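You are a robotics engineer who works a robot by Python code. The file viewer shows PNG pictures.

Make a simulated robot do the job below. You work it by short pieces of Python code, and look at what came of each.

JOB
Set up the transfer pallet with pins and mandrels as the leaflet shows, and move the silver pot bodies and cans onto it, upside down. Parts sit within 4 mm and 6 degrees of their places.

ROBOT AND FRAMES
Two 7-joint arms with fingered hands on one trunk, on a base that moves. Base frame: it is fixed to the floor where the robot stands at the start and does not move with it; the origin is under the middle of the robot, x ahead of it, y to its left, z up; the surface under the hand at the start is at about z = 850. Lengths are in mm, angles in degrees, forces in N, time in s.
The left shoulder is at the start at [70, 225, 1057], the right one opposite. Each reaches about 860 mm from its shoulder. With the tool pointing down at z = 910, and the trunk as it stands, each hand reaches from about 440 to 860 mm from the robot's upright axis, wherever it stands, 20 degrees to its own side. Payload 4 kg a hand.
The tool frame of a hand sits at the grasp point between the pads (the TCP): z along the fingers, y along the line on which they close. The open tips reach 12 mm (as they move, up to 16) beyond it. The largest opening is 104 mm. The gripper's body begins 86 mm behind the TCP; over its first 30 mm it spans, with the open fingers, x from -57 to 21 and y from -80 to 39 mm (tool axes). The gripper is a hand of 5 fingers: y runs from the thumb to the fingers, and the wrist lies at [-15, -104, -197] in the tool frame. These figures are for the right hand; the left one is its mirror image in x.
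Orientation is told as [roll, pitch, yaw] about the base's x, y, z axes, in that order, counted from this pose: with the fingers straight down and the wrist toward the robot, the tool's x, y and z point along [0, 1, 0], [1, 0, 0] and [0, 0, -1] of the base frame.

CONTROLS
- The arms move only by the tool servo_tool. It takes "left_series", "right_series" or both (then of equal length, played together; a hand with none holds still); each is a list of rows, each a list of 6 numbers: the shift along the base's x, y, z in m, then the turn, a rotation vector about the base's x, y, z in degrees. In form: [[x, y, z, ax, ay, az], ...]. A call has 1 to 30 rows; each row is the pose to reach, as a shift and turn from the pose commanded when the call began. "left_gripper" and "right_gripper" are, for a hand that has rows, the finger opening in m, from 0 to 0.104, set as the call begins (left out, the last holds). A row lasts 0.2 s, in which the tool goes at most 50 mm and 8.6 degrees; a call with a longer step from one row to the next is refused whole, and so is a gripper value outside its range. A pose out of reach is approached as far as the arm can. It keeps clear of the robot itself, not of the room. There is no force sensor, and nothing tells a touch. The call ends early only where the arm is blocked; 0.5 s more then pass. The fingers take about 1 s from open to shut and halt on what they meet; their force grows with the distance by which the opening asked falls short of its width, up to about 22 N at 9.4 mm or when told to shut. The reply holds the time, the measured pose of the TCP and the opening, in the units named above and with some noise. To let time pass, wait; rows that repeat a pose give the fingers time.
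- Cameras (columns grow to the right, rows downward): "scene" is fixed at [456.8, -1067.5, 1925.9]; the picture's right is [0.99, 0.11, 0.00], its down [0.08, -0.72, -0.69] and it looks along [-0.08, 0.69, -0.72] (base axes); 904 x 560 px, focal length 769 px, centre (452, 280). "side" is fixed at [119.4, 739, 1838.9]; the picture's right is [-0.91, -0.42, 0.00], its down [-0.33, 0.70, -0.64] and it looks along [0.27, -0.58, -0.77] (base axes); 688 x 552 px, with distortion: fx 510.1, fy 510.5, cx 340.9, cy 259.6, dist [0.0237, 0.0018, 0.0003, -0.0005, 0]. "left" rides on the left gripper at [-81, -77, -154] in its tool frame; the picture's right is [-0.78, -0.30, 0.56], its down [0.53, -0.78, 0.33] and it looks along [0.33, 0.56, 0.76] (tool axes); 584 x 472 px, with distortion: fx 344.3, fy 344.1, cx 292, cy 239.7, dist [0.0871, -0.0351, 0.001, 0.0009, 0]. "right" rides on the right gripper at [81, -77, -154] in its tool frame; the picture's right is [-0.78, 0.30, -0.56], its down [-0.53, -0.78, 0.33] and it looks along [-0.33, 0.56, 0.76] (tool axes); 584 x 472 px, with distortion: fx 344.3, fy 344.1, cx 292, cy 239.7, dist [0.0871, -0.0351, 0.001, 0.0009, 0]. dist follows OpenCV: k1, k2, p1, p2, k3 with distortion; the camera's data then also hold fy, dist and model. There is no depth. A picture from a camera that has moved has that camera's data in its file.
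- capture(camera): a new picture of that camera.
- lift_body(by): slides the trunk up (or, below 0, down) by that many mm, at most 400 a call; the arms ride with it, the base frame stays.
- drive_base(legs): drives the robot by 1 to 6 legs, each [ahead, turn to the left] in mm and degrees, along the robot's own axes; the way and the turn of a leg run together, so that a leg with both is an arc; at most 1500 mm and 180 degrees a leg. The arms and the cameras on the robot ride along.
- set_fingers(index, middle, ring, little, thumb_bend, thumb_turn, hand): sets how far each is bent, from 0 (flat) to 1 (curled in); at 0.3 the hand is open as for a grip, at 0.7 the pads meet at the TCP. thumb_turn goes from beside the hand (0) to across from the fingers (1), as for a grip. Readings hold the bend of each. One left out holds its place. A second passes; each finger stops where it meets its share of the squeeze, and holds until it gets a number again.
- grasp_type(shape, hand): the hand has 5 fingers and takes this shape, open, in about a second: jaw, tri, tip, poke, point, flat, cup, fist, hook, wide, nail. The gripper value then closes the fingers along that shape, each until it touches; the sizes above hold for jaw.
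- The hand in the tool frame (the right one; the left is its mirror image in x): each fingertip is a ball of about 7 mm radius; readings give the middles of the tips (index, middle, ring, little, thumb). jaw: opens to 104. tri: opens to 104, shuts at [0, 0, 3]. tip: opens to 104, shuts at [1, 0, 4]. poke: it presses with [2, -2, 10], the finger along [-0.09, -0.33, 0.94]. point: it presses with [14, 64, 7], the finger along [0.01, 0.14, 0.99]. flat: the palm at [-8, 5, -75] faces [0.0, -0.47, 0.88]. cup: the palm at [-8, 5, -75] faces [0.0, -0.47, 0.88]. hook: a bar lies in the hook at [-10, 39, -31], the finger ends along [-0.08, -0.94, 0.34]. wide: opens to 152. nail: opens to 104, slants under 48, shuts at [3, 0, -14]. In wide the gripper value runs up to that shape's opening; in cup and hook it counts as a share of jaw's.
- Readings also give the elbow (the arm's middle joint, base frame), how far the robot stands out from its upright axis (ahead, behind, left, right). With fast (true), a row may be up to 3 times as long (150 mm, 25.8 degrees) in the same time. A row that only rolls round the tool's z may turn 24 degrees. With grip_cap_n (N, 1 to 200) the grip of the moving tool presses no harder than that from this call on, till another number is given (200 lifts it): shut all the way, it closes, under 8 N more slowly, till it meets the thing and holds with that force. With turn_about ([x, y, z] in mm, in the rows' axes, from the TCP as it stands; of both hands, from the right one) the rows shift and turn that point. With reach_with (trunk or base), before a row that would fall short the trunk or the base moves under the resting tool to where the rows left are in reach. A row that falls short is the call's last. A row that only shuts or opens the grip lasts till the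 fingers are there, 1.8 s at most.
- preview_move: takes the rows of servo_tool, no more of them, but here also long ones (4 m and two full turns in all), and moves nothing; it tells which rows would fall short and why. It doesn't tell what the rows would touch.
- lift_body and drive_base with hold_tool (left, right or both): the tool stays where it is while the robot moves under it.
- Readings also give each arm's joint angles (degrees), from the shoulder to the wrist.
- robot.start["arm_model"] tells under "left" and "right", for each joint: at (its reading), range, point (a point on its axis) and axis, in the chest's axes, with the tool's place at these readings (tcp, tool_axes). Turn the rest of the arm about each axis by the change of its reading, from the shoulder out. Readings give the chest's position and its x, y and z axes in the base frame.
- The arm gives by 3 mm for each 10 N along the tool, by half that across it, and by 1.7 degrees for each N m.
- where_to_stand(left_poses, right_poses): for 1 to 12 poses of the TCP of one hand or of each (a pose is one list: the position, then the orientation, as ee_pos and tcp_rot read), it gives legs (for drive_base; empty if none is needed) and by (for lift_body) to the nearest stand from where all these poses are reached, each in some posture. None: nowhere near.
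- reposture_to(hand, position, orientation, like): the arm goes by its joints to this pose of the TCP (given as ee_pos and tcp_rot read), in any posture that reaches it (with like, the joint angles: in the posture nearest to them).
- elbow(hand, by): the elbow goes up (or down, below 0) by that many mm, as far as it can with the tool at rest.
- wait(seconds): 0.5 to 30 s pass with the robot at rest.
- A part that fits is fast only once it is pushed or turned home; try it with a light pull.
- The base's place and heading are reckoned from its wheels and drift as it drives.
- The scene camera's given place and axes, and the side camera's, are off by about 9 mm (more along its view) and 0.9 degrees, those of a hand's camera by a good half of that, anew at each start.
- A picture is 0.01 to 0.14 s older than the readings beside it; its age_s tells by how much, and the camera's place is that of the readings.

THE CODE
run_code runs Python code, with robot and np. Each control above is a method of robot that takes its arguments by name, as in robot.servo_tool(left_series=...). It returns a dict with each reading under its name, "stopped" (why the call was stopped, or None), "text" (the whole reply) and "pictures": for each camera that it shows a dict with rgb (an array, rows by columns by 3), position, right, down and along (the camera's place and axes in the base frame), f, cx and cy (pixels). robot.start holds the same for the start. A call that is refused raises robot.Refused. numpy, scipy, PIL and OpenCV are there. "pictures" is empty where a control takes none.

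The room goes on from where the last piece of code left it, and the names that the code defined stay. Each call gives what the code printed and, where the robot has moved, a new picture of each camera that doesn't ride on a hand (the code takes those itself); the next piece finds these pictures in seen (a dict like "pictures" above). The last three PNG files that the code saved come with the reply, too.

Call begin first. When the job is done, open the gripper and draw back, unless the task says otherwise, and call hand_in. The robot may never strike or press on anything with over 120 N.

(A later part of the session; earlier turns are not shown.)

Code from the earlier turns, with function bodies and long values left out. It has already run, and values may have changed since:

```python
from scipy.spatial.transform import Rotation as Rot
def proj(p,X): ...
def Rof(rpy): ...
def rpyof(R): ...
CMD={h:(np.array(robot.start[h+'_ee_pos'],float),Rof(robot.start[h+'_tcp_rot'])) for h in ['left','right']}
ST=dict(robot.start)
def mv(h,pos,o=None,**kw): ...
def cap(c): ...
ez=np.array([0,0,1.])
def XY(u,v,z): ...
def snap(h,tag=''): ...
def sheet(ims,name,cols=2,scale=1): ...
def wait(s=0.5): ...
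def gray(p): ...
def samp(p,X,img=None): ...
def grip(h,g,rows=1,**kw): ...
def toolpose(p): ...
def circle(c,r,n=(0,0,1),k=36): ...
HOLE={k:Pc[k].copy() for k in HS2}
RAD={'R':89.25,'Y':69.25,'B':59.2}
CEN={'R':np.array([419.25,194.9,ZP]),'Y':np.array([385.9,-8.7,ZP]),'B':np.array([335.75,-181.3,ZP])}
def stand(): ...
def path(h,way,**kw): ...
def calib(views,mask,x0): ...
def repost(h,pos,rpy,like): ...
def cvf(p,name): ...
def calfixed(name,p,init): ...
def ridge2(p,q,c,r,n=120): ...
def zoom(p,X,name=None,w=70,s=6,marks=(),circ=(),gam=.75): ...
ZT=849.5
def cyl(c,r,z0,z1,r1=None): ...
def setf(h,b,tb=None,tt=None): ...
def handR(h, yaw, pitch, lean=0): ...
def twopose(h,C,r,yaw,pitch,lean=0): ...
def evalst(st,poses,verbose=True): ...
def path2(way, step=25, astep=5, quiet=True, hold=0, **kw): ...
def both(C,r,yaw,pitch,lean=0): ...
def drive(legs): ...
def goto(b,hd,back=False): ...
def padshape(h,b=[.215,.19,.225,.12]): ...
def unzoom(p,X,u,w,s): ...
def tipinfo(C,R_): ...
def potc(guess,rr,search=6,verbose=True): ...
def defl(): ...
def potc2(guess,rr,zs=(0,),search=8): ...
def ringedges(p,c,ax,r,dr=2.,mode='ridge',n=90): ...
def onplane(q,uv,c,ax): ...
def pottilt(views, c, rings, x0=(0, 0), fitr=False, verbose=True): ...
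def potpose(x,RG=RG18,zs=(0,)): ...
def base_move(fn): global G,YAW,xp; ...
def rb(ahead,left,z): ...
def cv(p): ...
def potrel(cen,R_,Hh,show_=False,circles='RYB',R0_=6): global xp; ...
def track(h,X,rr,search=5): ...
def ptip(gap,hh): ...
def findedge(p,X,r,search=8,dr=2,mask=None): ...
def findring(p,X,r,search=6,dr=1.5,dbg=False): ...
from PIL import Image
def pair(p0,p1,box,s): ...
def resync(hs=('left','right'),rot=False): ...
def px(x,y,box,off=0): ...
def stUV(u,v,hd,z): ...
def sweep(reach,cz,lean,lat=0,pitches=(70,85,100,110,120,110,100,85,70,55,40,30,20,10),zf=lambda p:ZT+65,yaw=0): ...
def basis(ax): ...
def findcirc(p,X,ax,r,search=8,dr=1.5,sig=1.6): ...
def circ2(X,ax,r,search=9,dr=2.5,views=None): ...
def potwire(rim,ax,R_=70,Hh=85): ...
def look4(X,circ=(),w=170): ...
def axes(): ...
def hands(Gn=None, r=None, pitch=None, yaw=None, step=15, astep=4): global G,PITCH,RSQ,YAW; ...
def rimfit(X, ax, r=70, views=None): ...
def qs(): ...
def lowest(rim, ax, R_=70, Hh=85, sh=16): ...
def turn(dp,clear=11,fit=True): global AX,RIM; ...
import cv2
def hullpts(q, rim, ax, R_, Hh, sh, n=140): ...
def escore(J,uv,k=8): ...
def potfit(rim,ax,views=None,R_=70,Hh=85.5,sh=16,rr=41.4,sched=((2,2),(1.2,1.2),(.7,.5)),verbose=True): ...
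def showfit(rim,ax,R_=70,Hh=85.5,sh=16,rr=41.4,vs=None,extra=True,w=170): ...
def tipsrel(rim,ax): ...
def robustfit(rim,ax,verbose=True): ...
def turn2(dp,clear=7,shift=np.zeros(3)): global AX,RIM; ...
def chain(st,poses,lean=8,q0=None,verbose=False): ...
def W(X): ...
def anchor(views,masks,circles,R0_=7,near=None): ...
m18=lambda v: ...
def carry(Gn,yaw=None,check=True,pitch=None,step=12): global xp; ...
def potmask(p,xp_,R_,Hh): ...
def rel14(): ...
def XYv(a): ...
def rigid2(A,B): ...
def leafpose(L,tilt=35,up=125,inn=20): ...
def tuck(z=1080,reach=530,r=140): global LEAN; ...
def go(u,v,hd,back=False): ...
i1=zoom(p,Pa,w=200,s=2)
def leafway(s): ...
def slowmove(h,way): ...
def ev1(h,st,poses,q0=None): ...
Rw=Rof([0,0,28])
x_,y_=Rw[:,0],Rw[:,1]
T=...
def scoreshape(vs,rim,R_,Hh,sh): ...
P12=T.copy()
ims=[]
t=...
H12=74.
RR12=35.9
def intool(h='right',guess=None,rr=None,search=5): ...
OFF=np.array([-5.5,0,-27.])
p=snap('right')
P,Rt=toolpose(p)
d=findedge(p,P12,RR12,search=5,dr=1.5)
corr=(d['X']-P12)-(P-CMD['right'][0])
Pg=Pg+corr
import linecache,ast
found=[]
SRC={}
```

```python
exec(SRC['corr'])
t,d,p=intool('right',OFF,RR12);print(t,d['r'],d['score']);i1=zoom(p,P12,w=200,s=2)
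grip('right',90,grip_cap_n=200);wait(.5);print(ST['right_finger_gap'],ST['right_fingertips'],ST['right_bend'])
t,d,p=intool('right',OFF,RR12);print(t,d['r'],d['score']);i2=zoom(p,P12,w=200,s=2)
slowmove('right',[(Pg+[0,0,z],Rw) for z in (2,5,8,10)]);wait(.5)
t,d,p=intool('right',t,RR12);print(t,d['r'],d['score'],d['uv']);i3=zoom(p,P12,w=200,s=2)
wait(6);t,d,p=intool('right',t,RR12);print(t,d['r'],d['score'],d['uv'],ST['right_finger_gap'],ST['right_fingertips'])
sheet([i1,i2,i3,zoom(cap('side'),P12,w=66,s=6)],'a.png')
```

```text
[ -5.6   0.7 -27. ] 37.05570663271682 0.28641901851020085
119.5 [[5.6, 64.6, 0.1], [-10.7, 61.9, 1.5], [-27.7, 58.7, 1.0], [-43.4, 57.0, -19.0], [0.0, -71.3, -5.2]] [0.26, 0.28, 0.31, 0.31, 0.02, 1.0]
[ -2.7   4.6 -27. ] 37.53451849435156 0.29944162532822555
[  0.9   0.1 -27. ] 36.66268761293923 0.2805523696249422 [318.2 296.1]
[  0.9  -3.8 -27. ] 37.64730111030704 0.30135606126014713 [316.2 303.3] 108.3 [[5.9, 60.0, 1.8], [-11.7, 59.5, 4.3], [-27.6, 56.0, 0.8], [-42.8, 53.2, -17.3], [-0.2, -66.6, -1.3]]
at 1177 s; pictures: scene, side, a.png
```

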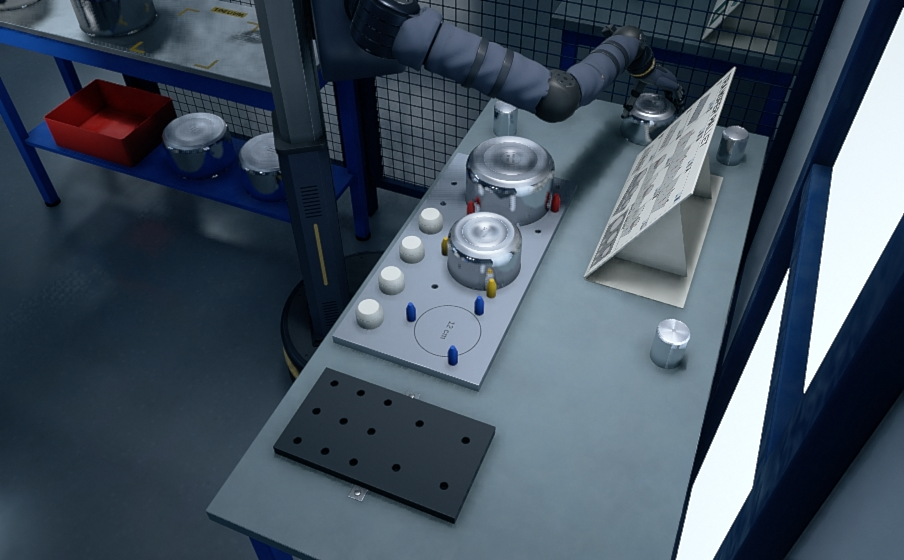

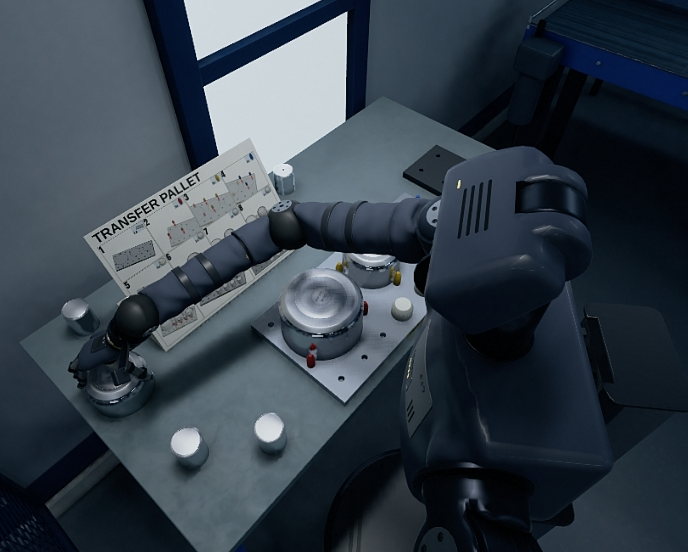

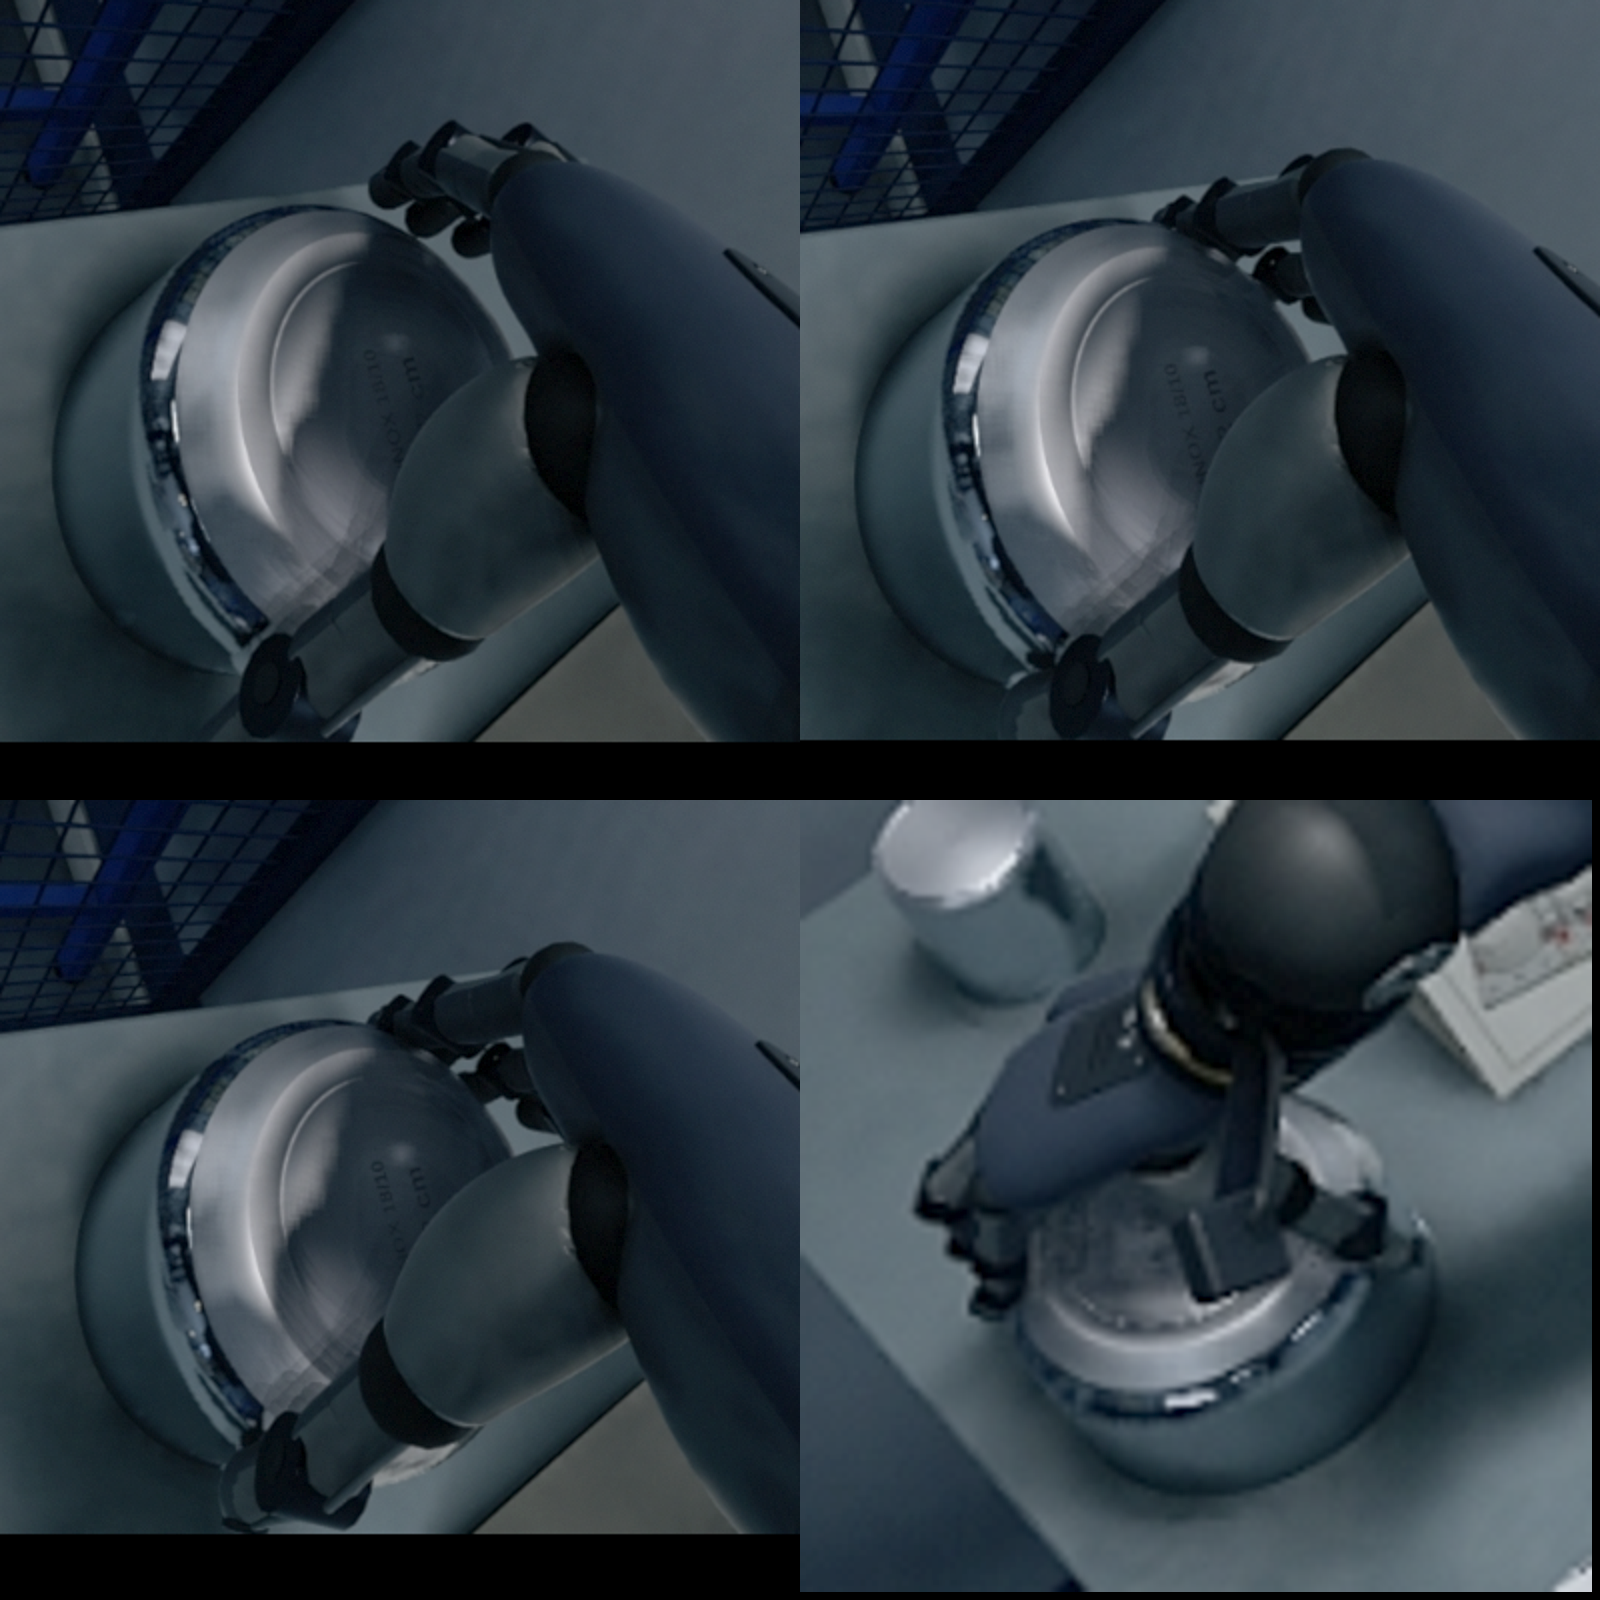

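```python
grip('right',140);wait(.5)
mv('right',Pg+[0,0,70],Rw);wait(.5)
p=snap('right');P,Rt=toolpose(p);d=findedge(p,P12,RR12,search=9,dr=1.5);print(d,'hand off',P-CMD['right'][0])
r_,n_=potfit(d['X']-[0,0,H12],-ez,views=[p],R_=60,Hh=H12,sh=20,rr=RR12,sched=((1,1),(.7,.5)))
P12=d['X'].copy();OFF=np.array([-5.5,3,-39.]);Pg=P12-Rw@OFF-(P-CMD['right'][0])
mv('right',Pg+[0,0,30],Rw);slowmove('right',[(Pg+[0,0,z],Rw) for z in (22,14,8,4,0)]);wait(.5)
p=snap('right');print(toolpose(p)[0]-Pg,ST['right_fingertips']);i1=zoom(p,P12,w=200,s=2)
grip('right',60,grip_cap_n=200);wait(1);print(ST['right_finger_gap'],ST['right_fingertips'],ST['right_bend'])
pA=snap('right');print(toolpose(pA)[0]-Pg);i2=zoom(pA,P12,w=200,s=2)
slowmove('right',[(Pg+[0,0,z],Rw) for z in (2,5,8,10)]);wait(.5)
pB=snap('right');print(ST['right_finger_gap'],ST['right_fingertips'],toolpose(pB)[0]-Pg);i3=zoom(pB,P12+[0,0,10],w=200,s=2)
wait(6);pC=snap('right');print(ST['right_finger_gap'],ST['right_fingertips'])
sheet([i1,i2,i3,zoom(pC,P12+[0,0,10],w=200,s=2)],'a.png')
```

```text
right t 1179.8 pos [723.8 491.4 962.7] rot [ 0.   0.  28.2] gap 140.4 err [-3.4 -0.9 -0.1] elbow [ 498.   149.8 1163.6] chest [  43.5  364.  1261.5]
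{'X': array([725.6, 485.6, 919.8]), 'uv': array([258.1, 325.5]), 'r': np.float64(36.401676388572625), 'score': np.float64(0.6236805245783082)} hand off [-3.1 -1.4 -0.5]
  pot rim UV [563.5 665.3 844.2] axis(fw,lat,z) [-0.023, 0.041, -0.999] score 1.03
right t 1181.1 pos [720.8 489.5 912.8] rot [ 0.   0.1 28.2] gap 140.4 err [-2.7 -0.9  1.4] elbow [ 488.6  155.1 1140.6] chest [  43.4  364.  1261.6]
[-2.4 -0.7  2.5] [[6.0, 76.9, -9.7], [-10.1, 77.2, -7.3], [-28.2, 77.4, -12.0], [-44.1, 73.1, -32.3], [0.4, -78.5, -9.1]]
125.1 [[5.2, 68.0, -4.0], [-11.0, 64.9, 0.0], [-28.2, 61.8, -0.7], [-42.8, 58.2, -20.1], [-0.1, -73.6, -6.6]] [0.25, 0.27, 0.28, 0.29, 0.0, 1.0]
[-1.4  1.1  3.6]
117.7 [[6.1, 65.3, -0.3], [-10.8, 60.7, 3.2], [-28.1, 58.1, 1.0], [-43.9, 55.0, -18.4], [0.1, -70.3, -5.3]] [-1.5  0.3 13.4]
109.2 [[5.8, 62.6, 1.4], [-10.7, 60.9, 4.2], [-28.4, 57.4, 1.2], [-43.9, 55.0, -18.4], [0.1, -68.7, -1.5]]
at 1193 s; pictures: scene, side, a.png
```

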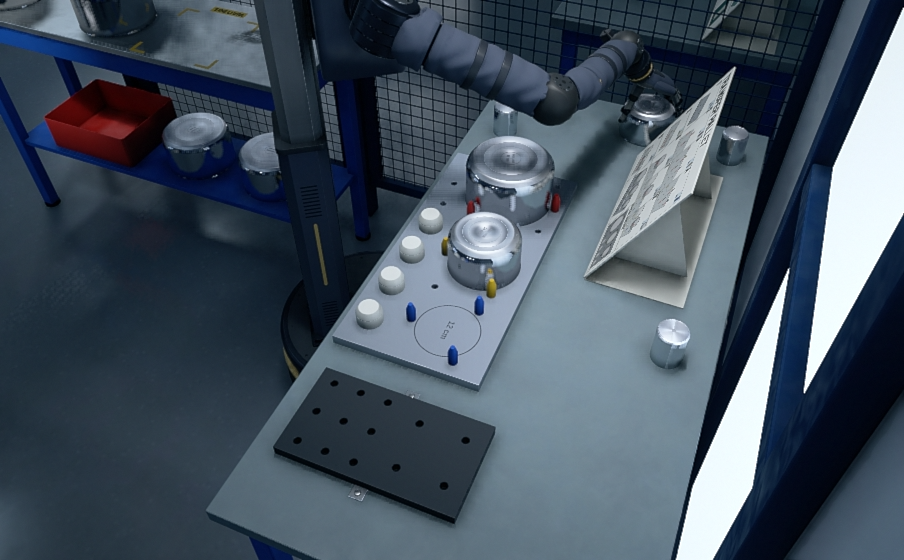

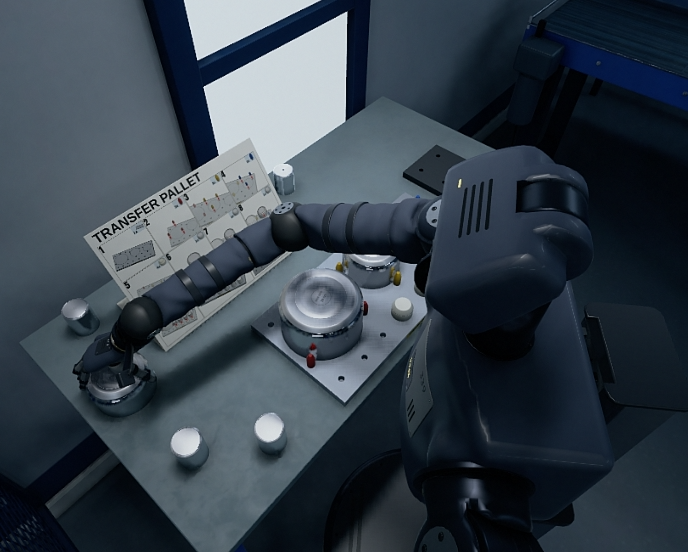

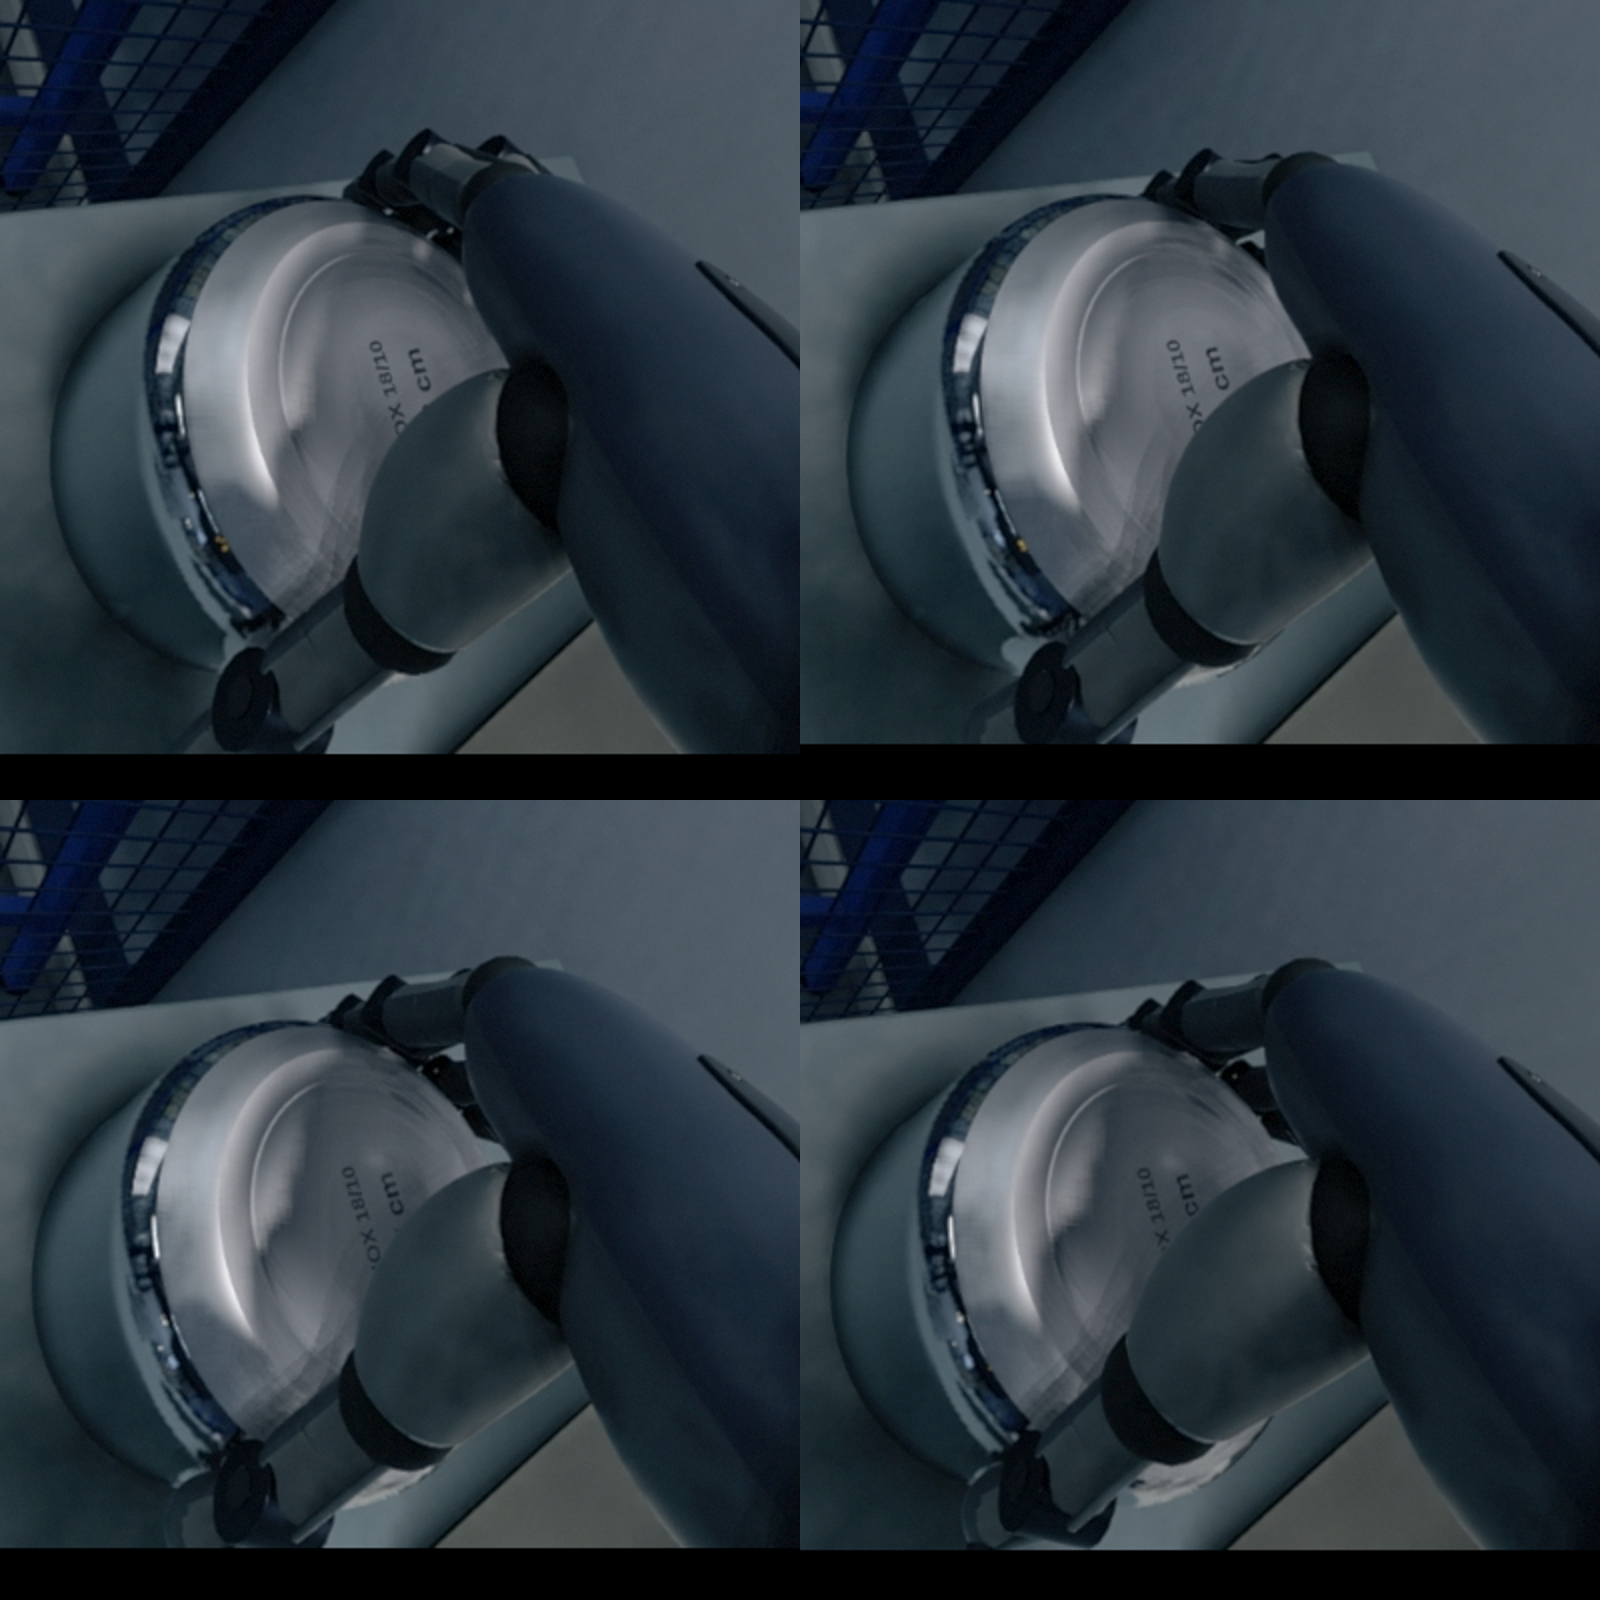

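```python
def flow(pa,pb,box):
    x0,y0,x1,y1=box;A=gray(pa).astype(np.float32);B=gray(pb).astype(np.float32)
    hp=lambda I:I-cv2.GaussianBlur(I,(0,0),4)
    r=cv2.matchTemplate(hp(B)[y0-25:y1+25,x0-25:x1+25],hp(A)[y0:y1,x0:x1],cv2.TM_CCOEFF_NORMED);j,i=np.unravel_index(r.argmax(),r.shape)
    sub=lambda a,b,c:.5*(a-c)/(a-2*b+c)
    return np.round([i-25+sub(*r[j,i-1:i+2]),j-25+sub(*r[j-1:j+2,i]),r.max()],2).tolist()
u0=proj(cv(pC),P12).astype(int);box=(u0[0]-30,u0[1]-35,u0[0]+12,u0[1]+5);print(box)
sd0=cap('side')
slowmove('right',[(Pg+[0,0,z],Rw) for z in (11,13,15,17,19)]);wait(.5)
pD=snap('right');print(flow(pC,pD,box),ST['right_finger_gap'],ST['right_fingertips'],toolpose(pD)[0]-Pg)
wait(5);pE=snap('right');print(flow(pD,pE,box),ST['right_finger_gap'],ST['right_fingertips'])
X_=toolpose(pC)[0];sheet([zoom(pC,X_,w=200,s=2),zoom(pE,toolpose(pE)[0],w=200,s=2),zoom(sd0,P12,w=66,s=6),zoom(cap('side'),P12,w=66,s=6)],'a.png')
```

```text
(np.int64(297), np.int64(266), np.int64(339), np.int64(306))
[-1.61, 0.05, 0.85] 109.2 [[5.8, 62.6, 1.4], [-10.7, 60.9, 4.2], [-28.4, 57.4, 1.2], [-43.9, 55.0, -18.4], [1.1, -67.8, -2.3]] [-0.1 -0.4 19. ]
[1.22, -0.46, 0.82] 111.0 [[5.8, 62.2, 1.0], [-10.7, 60.9, 4.2], [-27.8, 57.9, 0.6], [-43.9, 55.0, -18.4], [0.6, -66.1, -2.2]]
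at 1200 s; pictures: scene, side, a.png
```

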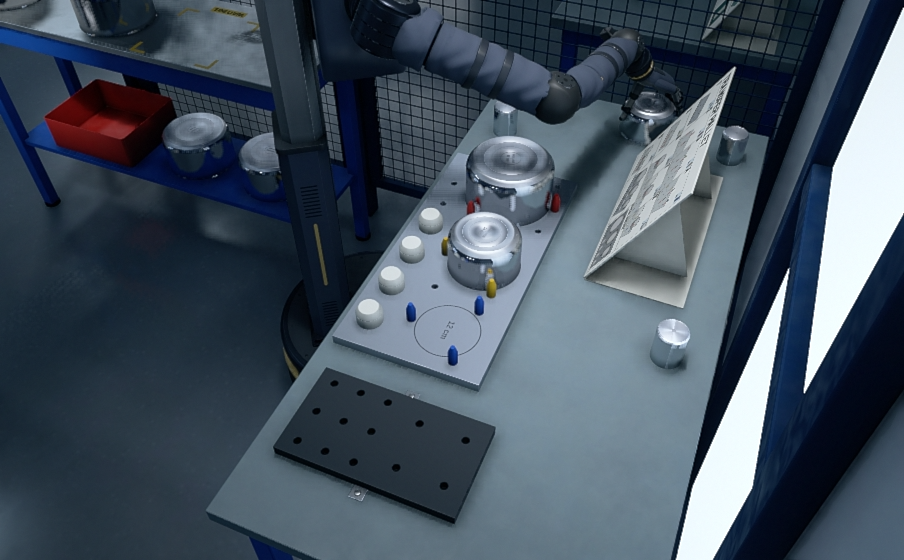

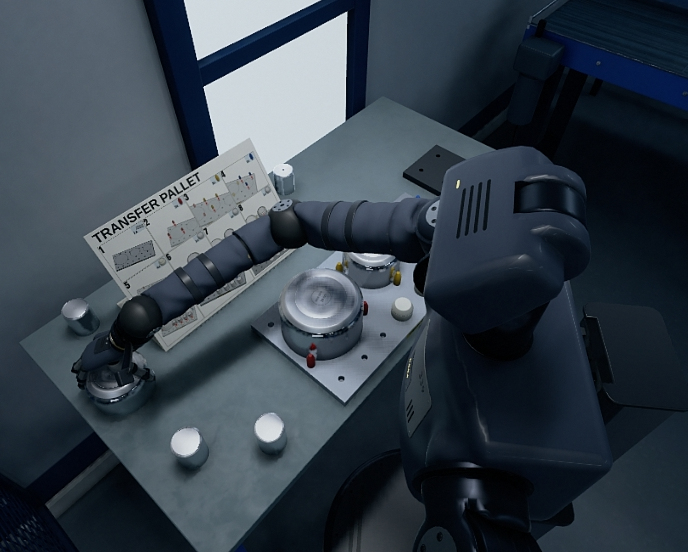

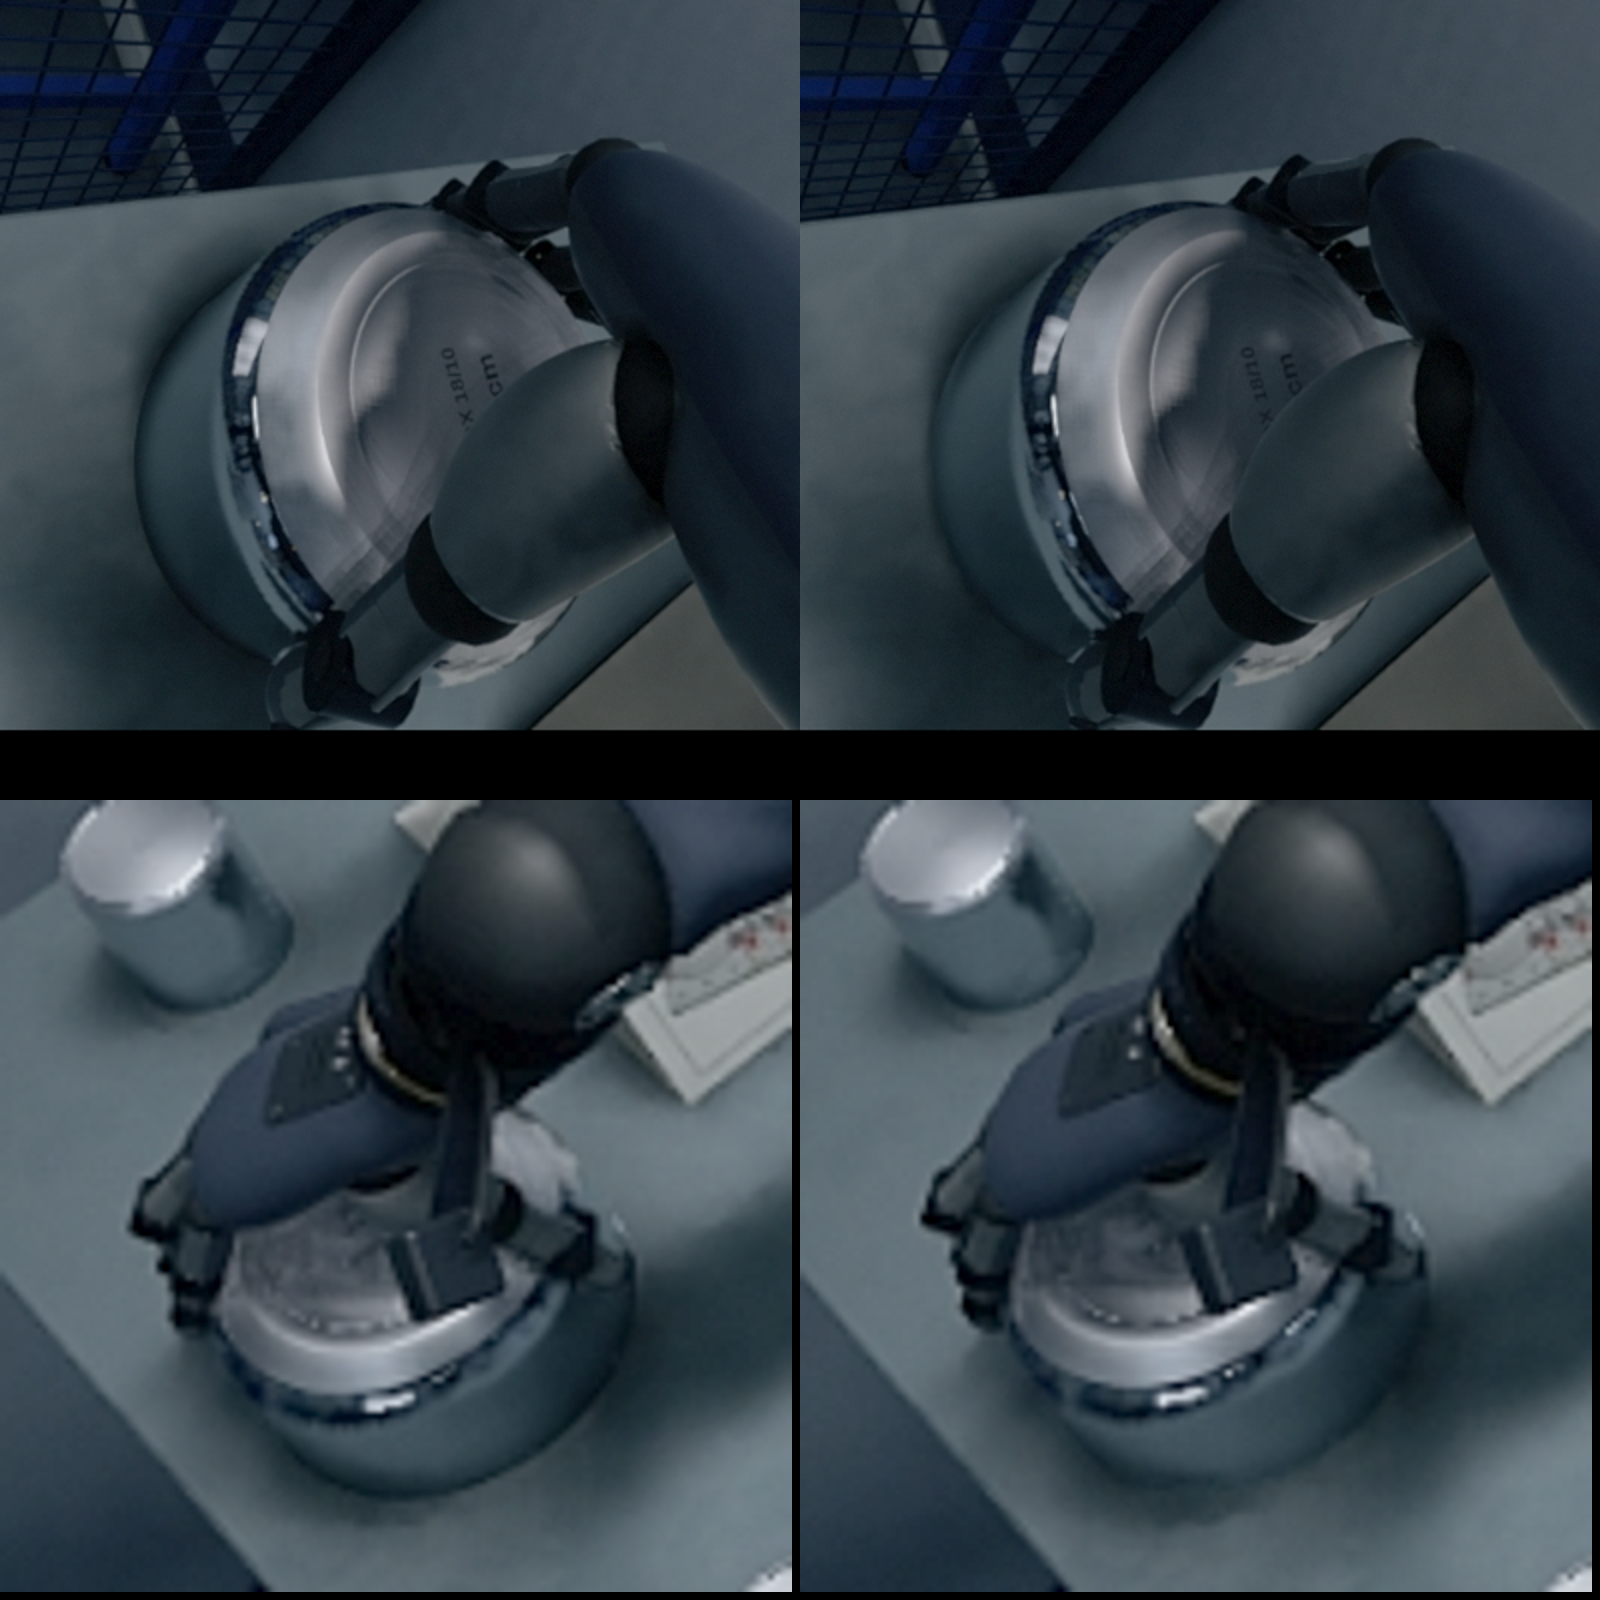

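```python
def chk(tag):
    p=snap('right');print(tag,flow(pE,p,box),ST['right_finger_gap'],ST['right_fingertips'][0],ST['right_fingertips'][4]);return p
P0=Pg+[0,0,24];slowmove('right',[(Pg+[0,0,z],Rw) for z in (21,24)]);wait(20);chk('20 s')
slowmove('right',[(P0+d,Rw) for d in ([0,0,14],[0,0,0],[0,0,14],[0,0,0],-y_*18,0*y_,x_*14,0*x_,-y_*18,0*y_)]);wait(.5);chk('shaken')
base_move(lambda:robot.drive_base(legs=[[-30,0]]));resync(rot=True);chk('driven')
base_move(lambda:robot.drive_base(legs=[[0,-2]]));resync(rot=True);p=chk('turned')
Pt,Rt=toolpose(p);r_,n_=potfit(Pt+Rt@[-5,-3,-26+H12],Rt[:,2],views=[p],R_=60,Hh=H12,sh=20,rr=RR12);print(Rt.T@(r_-Pt),Rt.T@n_,r_[2]-ZT)
showfit(r_,n_,60,H12,20,RR12,vs=[p],w=200)
```

```text
20 s [-0.24, -0.5, 0.81] 110.7 [7.2, 61.8, 0.9] [0.6, -66.1, -2.2]
shaken [-0.63, -0.38, 0.82] 110.7 [7.2, 61.8, 0.9] [0.6, -66.1, -2.2]
stopped None (15.1, 354.2, 18.9, 1261.7) G [ 516.5  525.9 1027.4] yaw 22.9
driven [-0.63, -0.34, 0.82] 110.7 [7.2, 61.8, 0.9] [0.6, -66.1, -2.2]
stopped None (15.1, 348.7, 16.8, 1261.4) G [ 522.5  501.9 1027.1] yaw 20.8
turned [-0.6, -0.34, 0.79] 110.7 [7.2, 61.8, 0.9] [0.6, -66.1, -2.2]
  pot rim UV [547.9 624.4 856.6] axis(fw,lat,z) [-0.017, 0.024, -1.0] score 0.65
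[-4.2 -1.6 49.9] [ 0. -0.  1.] 7.126132459177484
at 1227 s; pictures: scene, side, a.png
```

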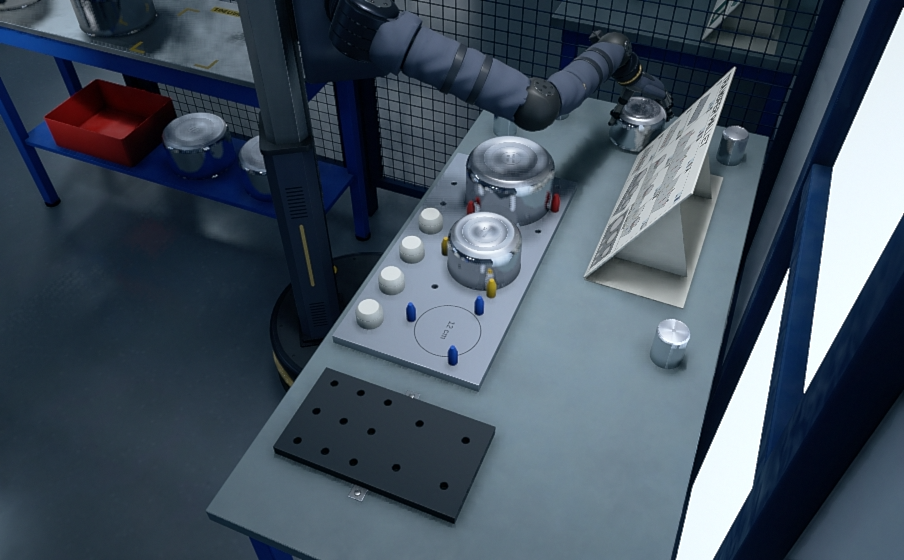

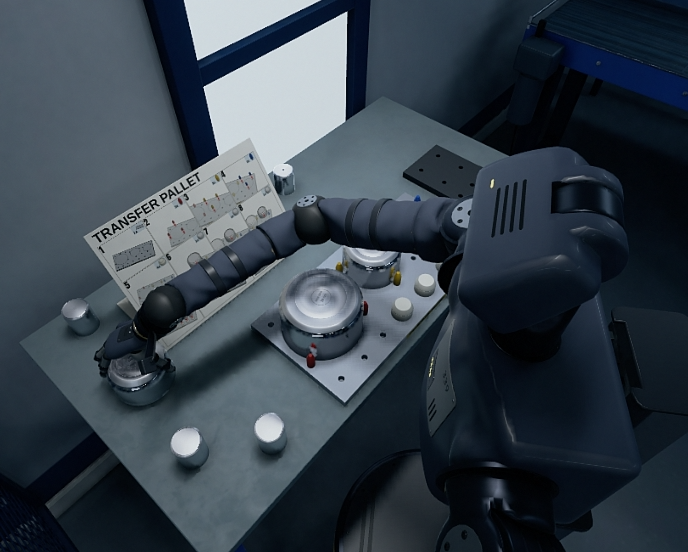

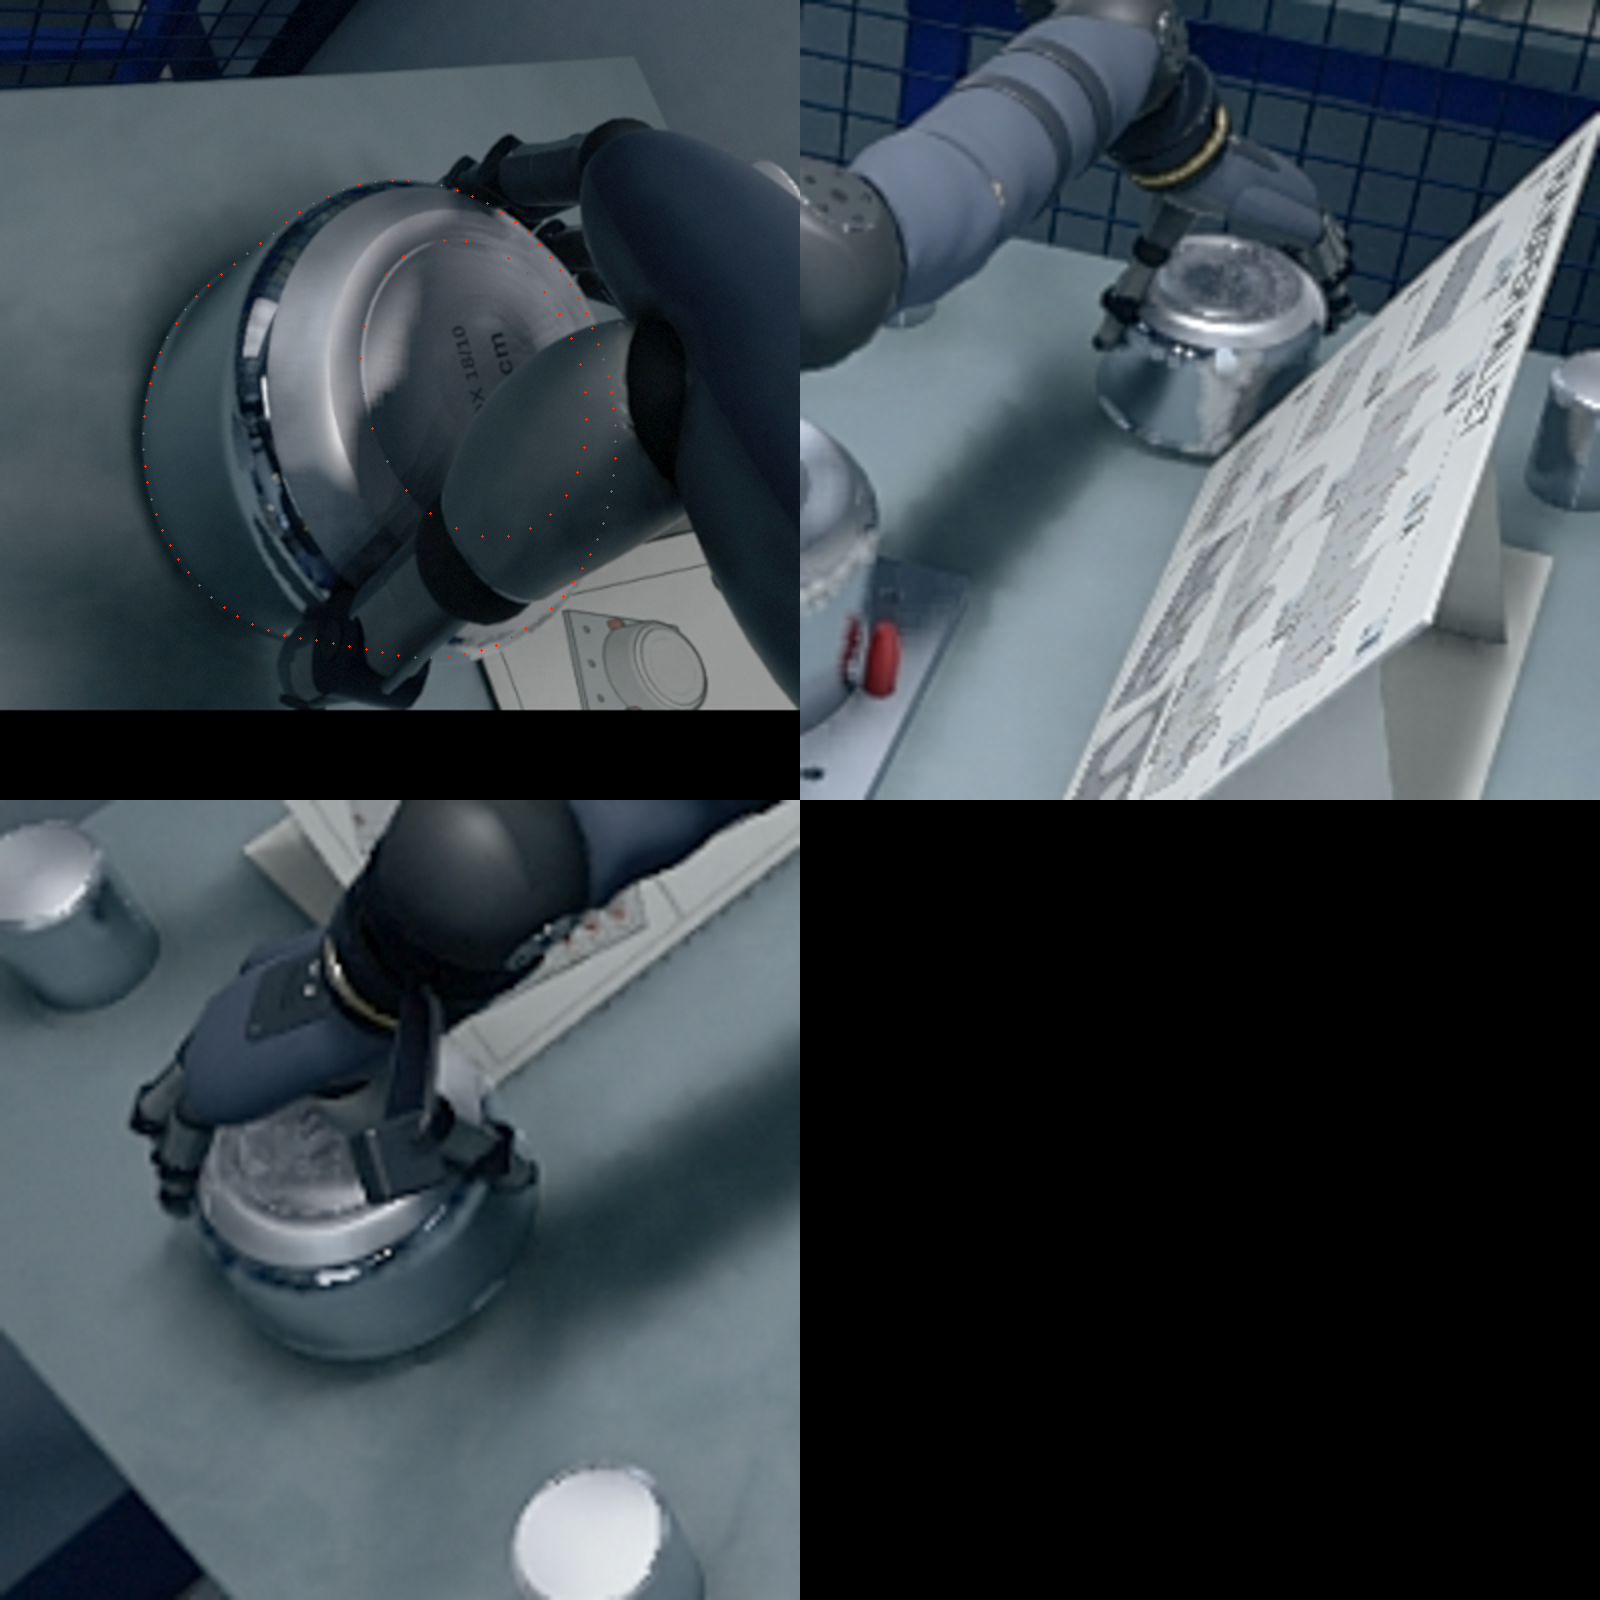

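```python
def glide(h,P,R=None,step=18,astep=4):
    P0,R0=CMD[h];P=np.array(P,float);R=R0 if R is None else R;rv=Rot.from_matrix(R@R0.T).as_rotvec()
    k=max(1,int(np.ceil(max(np.linalg.norm(P-P0)/step,np.degrees(np.linalg.norm(rv))/astep))));k=k+2 if k>3 else k
    ss=np.linspace(0,1,k+1)[1:];ss=.5*ss+.5*(1-np.cos(np.pi*ss))/2;way=[(P0+(P-P0)*s,Rot.from_rotvec(rv*s).as_matrix()@R0) for s in ss]
    while way: slowmove(h,way[:30]);way=way[30:]
Rw=Rof([0,0,rpyof(CMD['right'][1])[2]])
glide('right',XY(475,610,CMD['right'][0][2]+3),Rw,step=12);chk('moved')
s_=stand();b_=np.radians(s_[2]-19);Pc=np.array([s_[0]+575*np.cos(b_),s_[1]+575*np.sin(b_),1050])
glide('right',XY(470,560,1050),step=15);glide('right',Pc,Rof([0,0,s_[2]+7]));wait(.5);p=chk('raised');qs()
if np.hypot(*flow(pE,p,box)[:2])<2:
    base_move(lambda:robot.drive_base(legs=[[0,float(-40-s_[2])]]));resync(rot=True);p=chk('turned');qs()
    cc=[circle(CEN['B'],RAD['B'],k=72)]+[circle(HOLE[k]+[0,0,40],3.7,k=12) for k in HOLE if k[0] in 'RYB']+[circle(HOLE[k]+[0,0,33],18,k=20) for k in HOLE if k[0]=='M']
    sheet([zoom(p,toolpose(p)[0],w=280,s=1.5,circ=cc),zoom(snap('left'),CEN['Y'],w=280,s=1.5,circ=cc)],'a.png')
```

```text
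moved [-0.76, -0.31, 0.83] 110.7 [7.2, 61.8, 0.9] [0.6, -66.1, -2.2]
raised [-1.05, -0.25, 0.69] 110.7 [7.2, 61.8, 0.9] [0.6, -66.1, -2.2]
  p 65 L [31.0, 71.1, -14.5, 117.6, -75.4, 71.8, -71.1] R [69.2, 53.1, -67.9, 116.8, 51.8, -77.8, 54.1] elb z 1180.2 1195.2 chest 1265.7
stopped None (15.8, 355.4, -40.0, 1265.7) G [ 421.8   14.7 1027.1] yaw -36.0
turned [-1.17, -0.3, 0.39] 110.7 [7.2, 61.8, 0.9] [0.6, -66.1, -2.2]
  p 65 L [31.1, 71.1, -14.5, 117.5, -75.4, 71.9, -71.1] R [69.1, 53.1, -67.9, 116.7, 51.8, -77.8, 54.0] elb z 1178.6 1196.2 chest 1265.7
at 1239 s; pictures: scene, side, a.png
```

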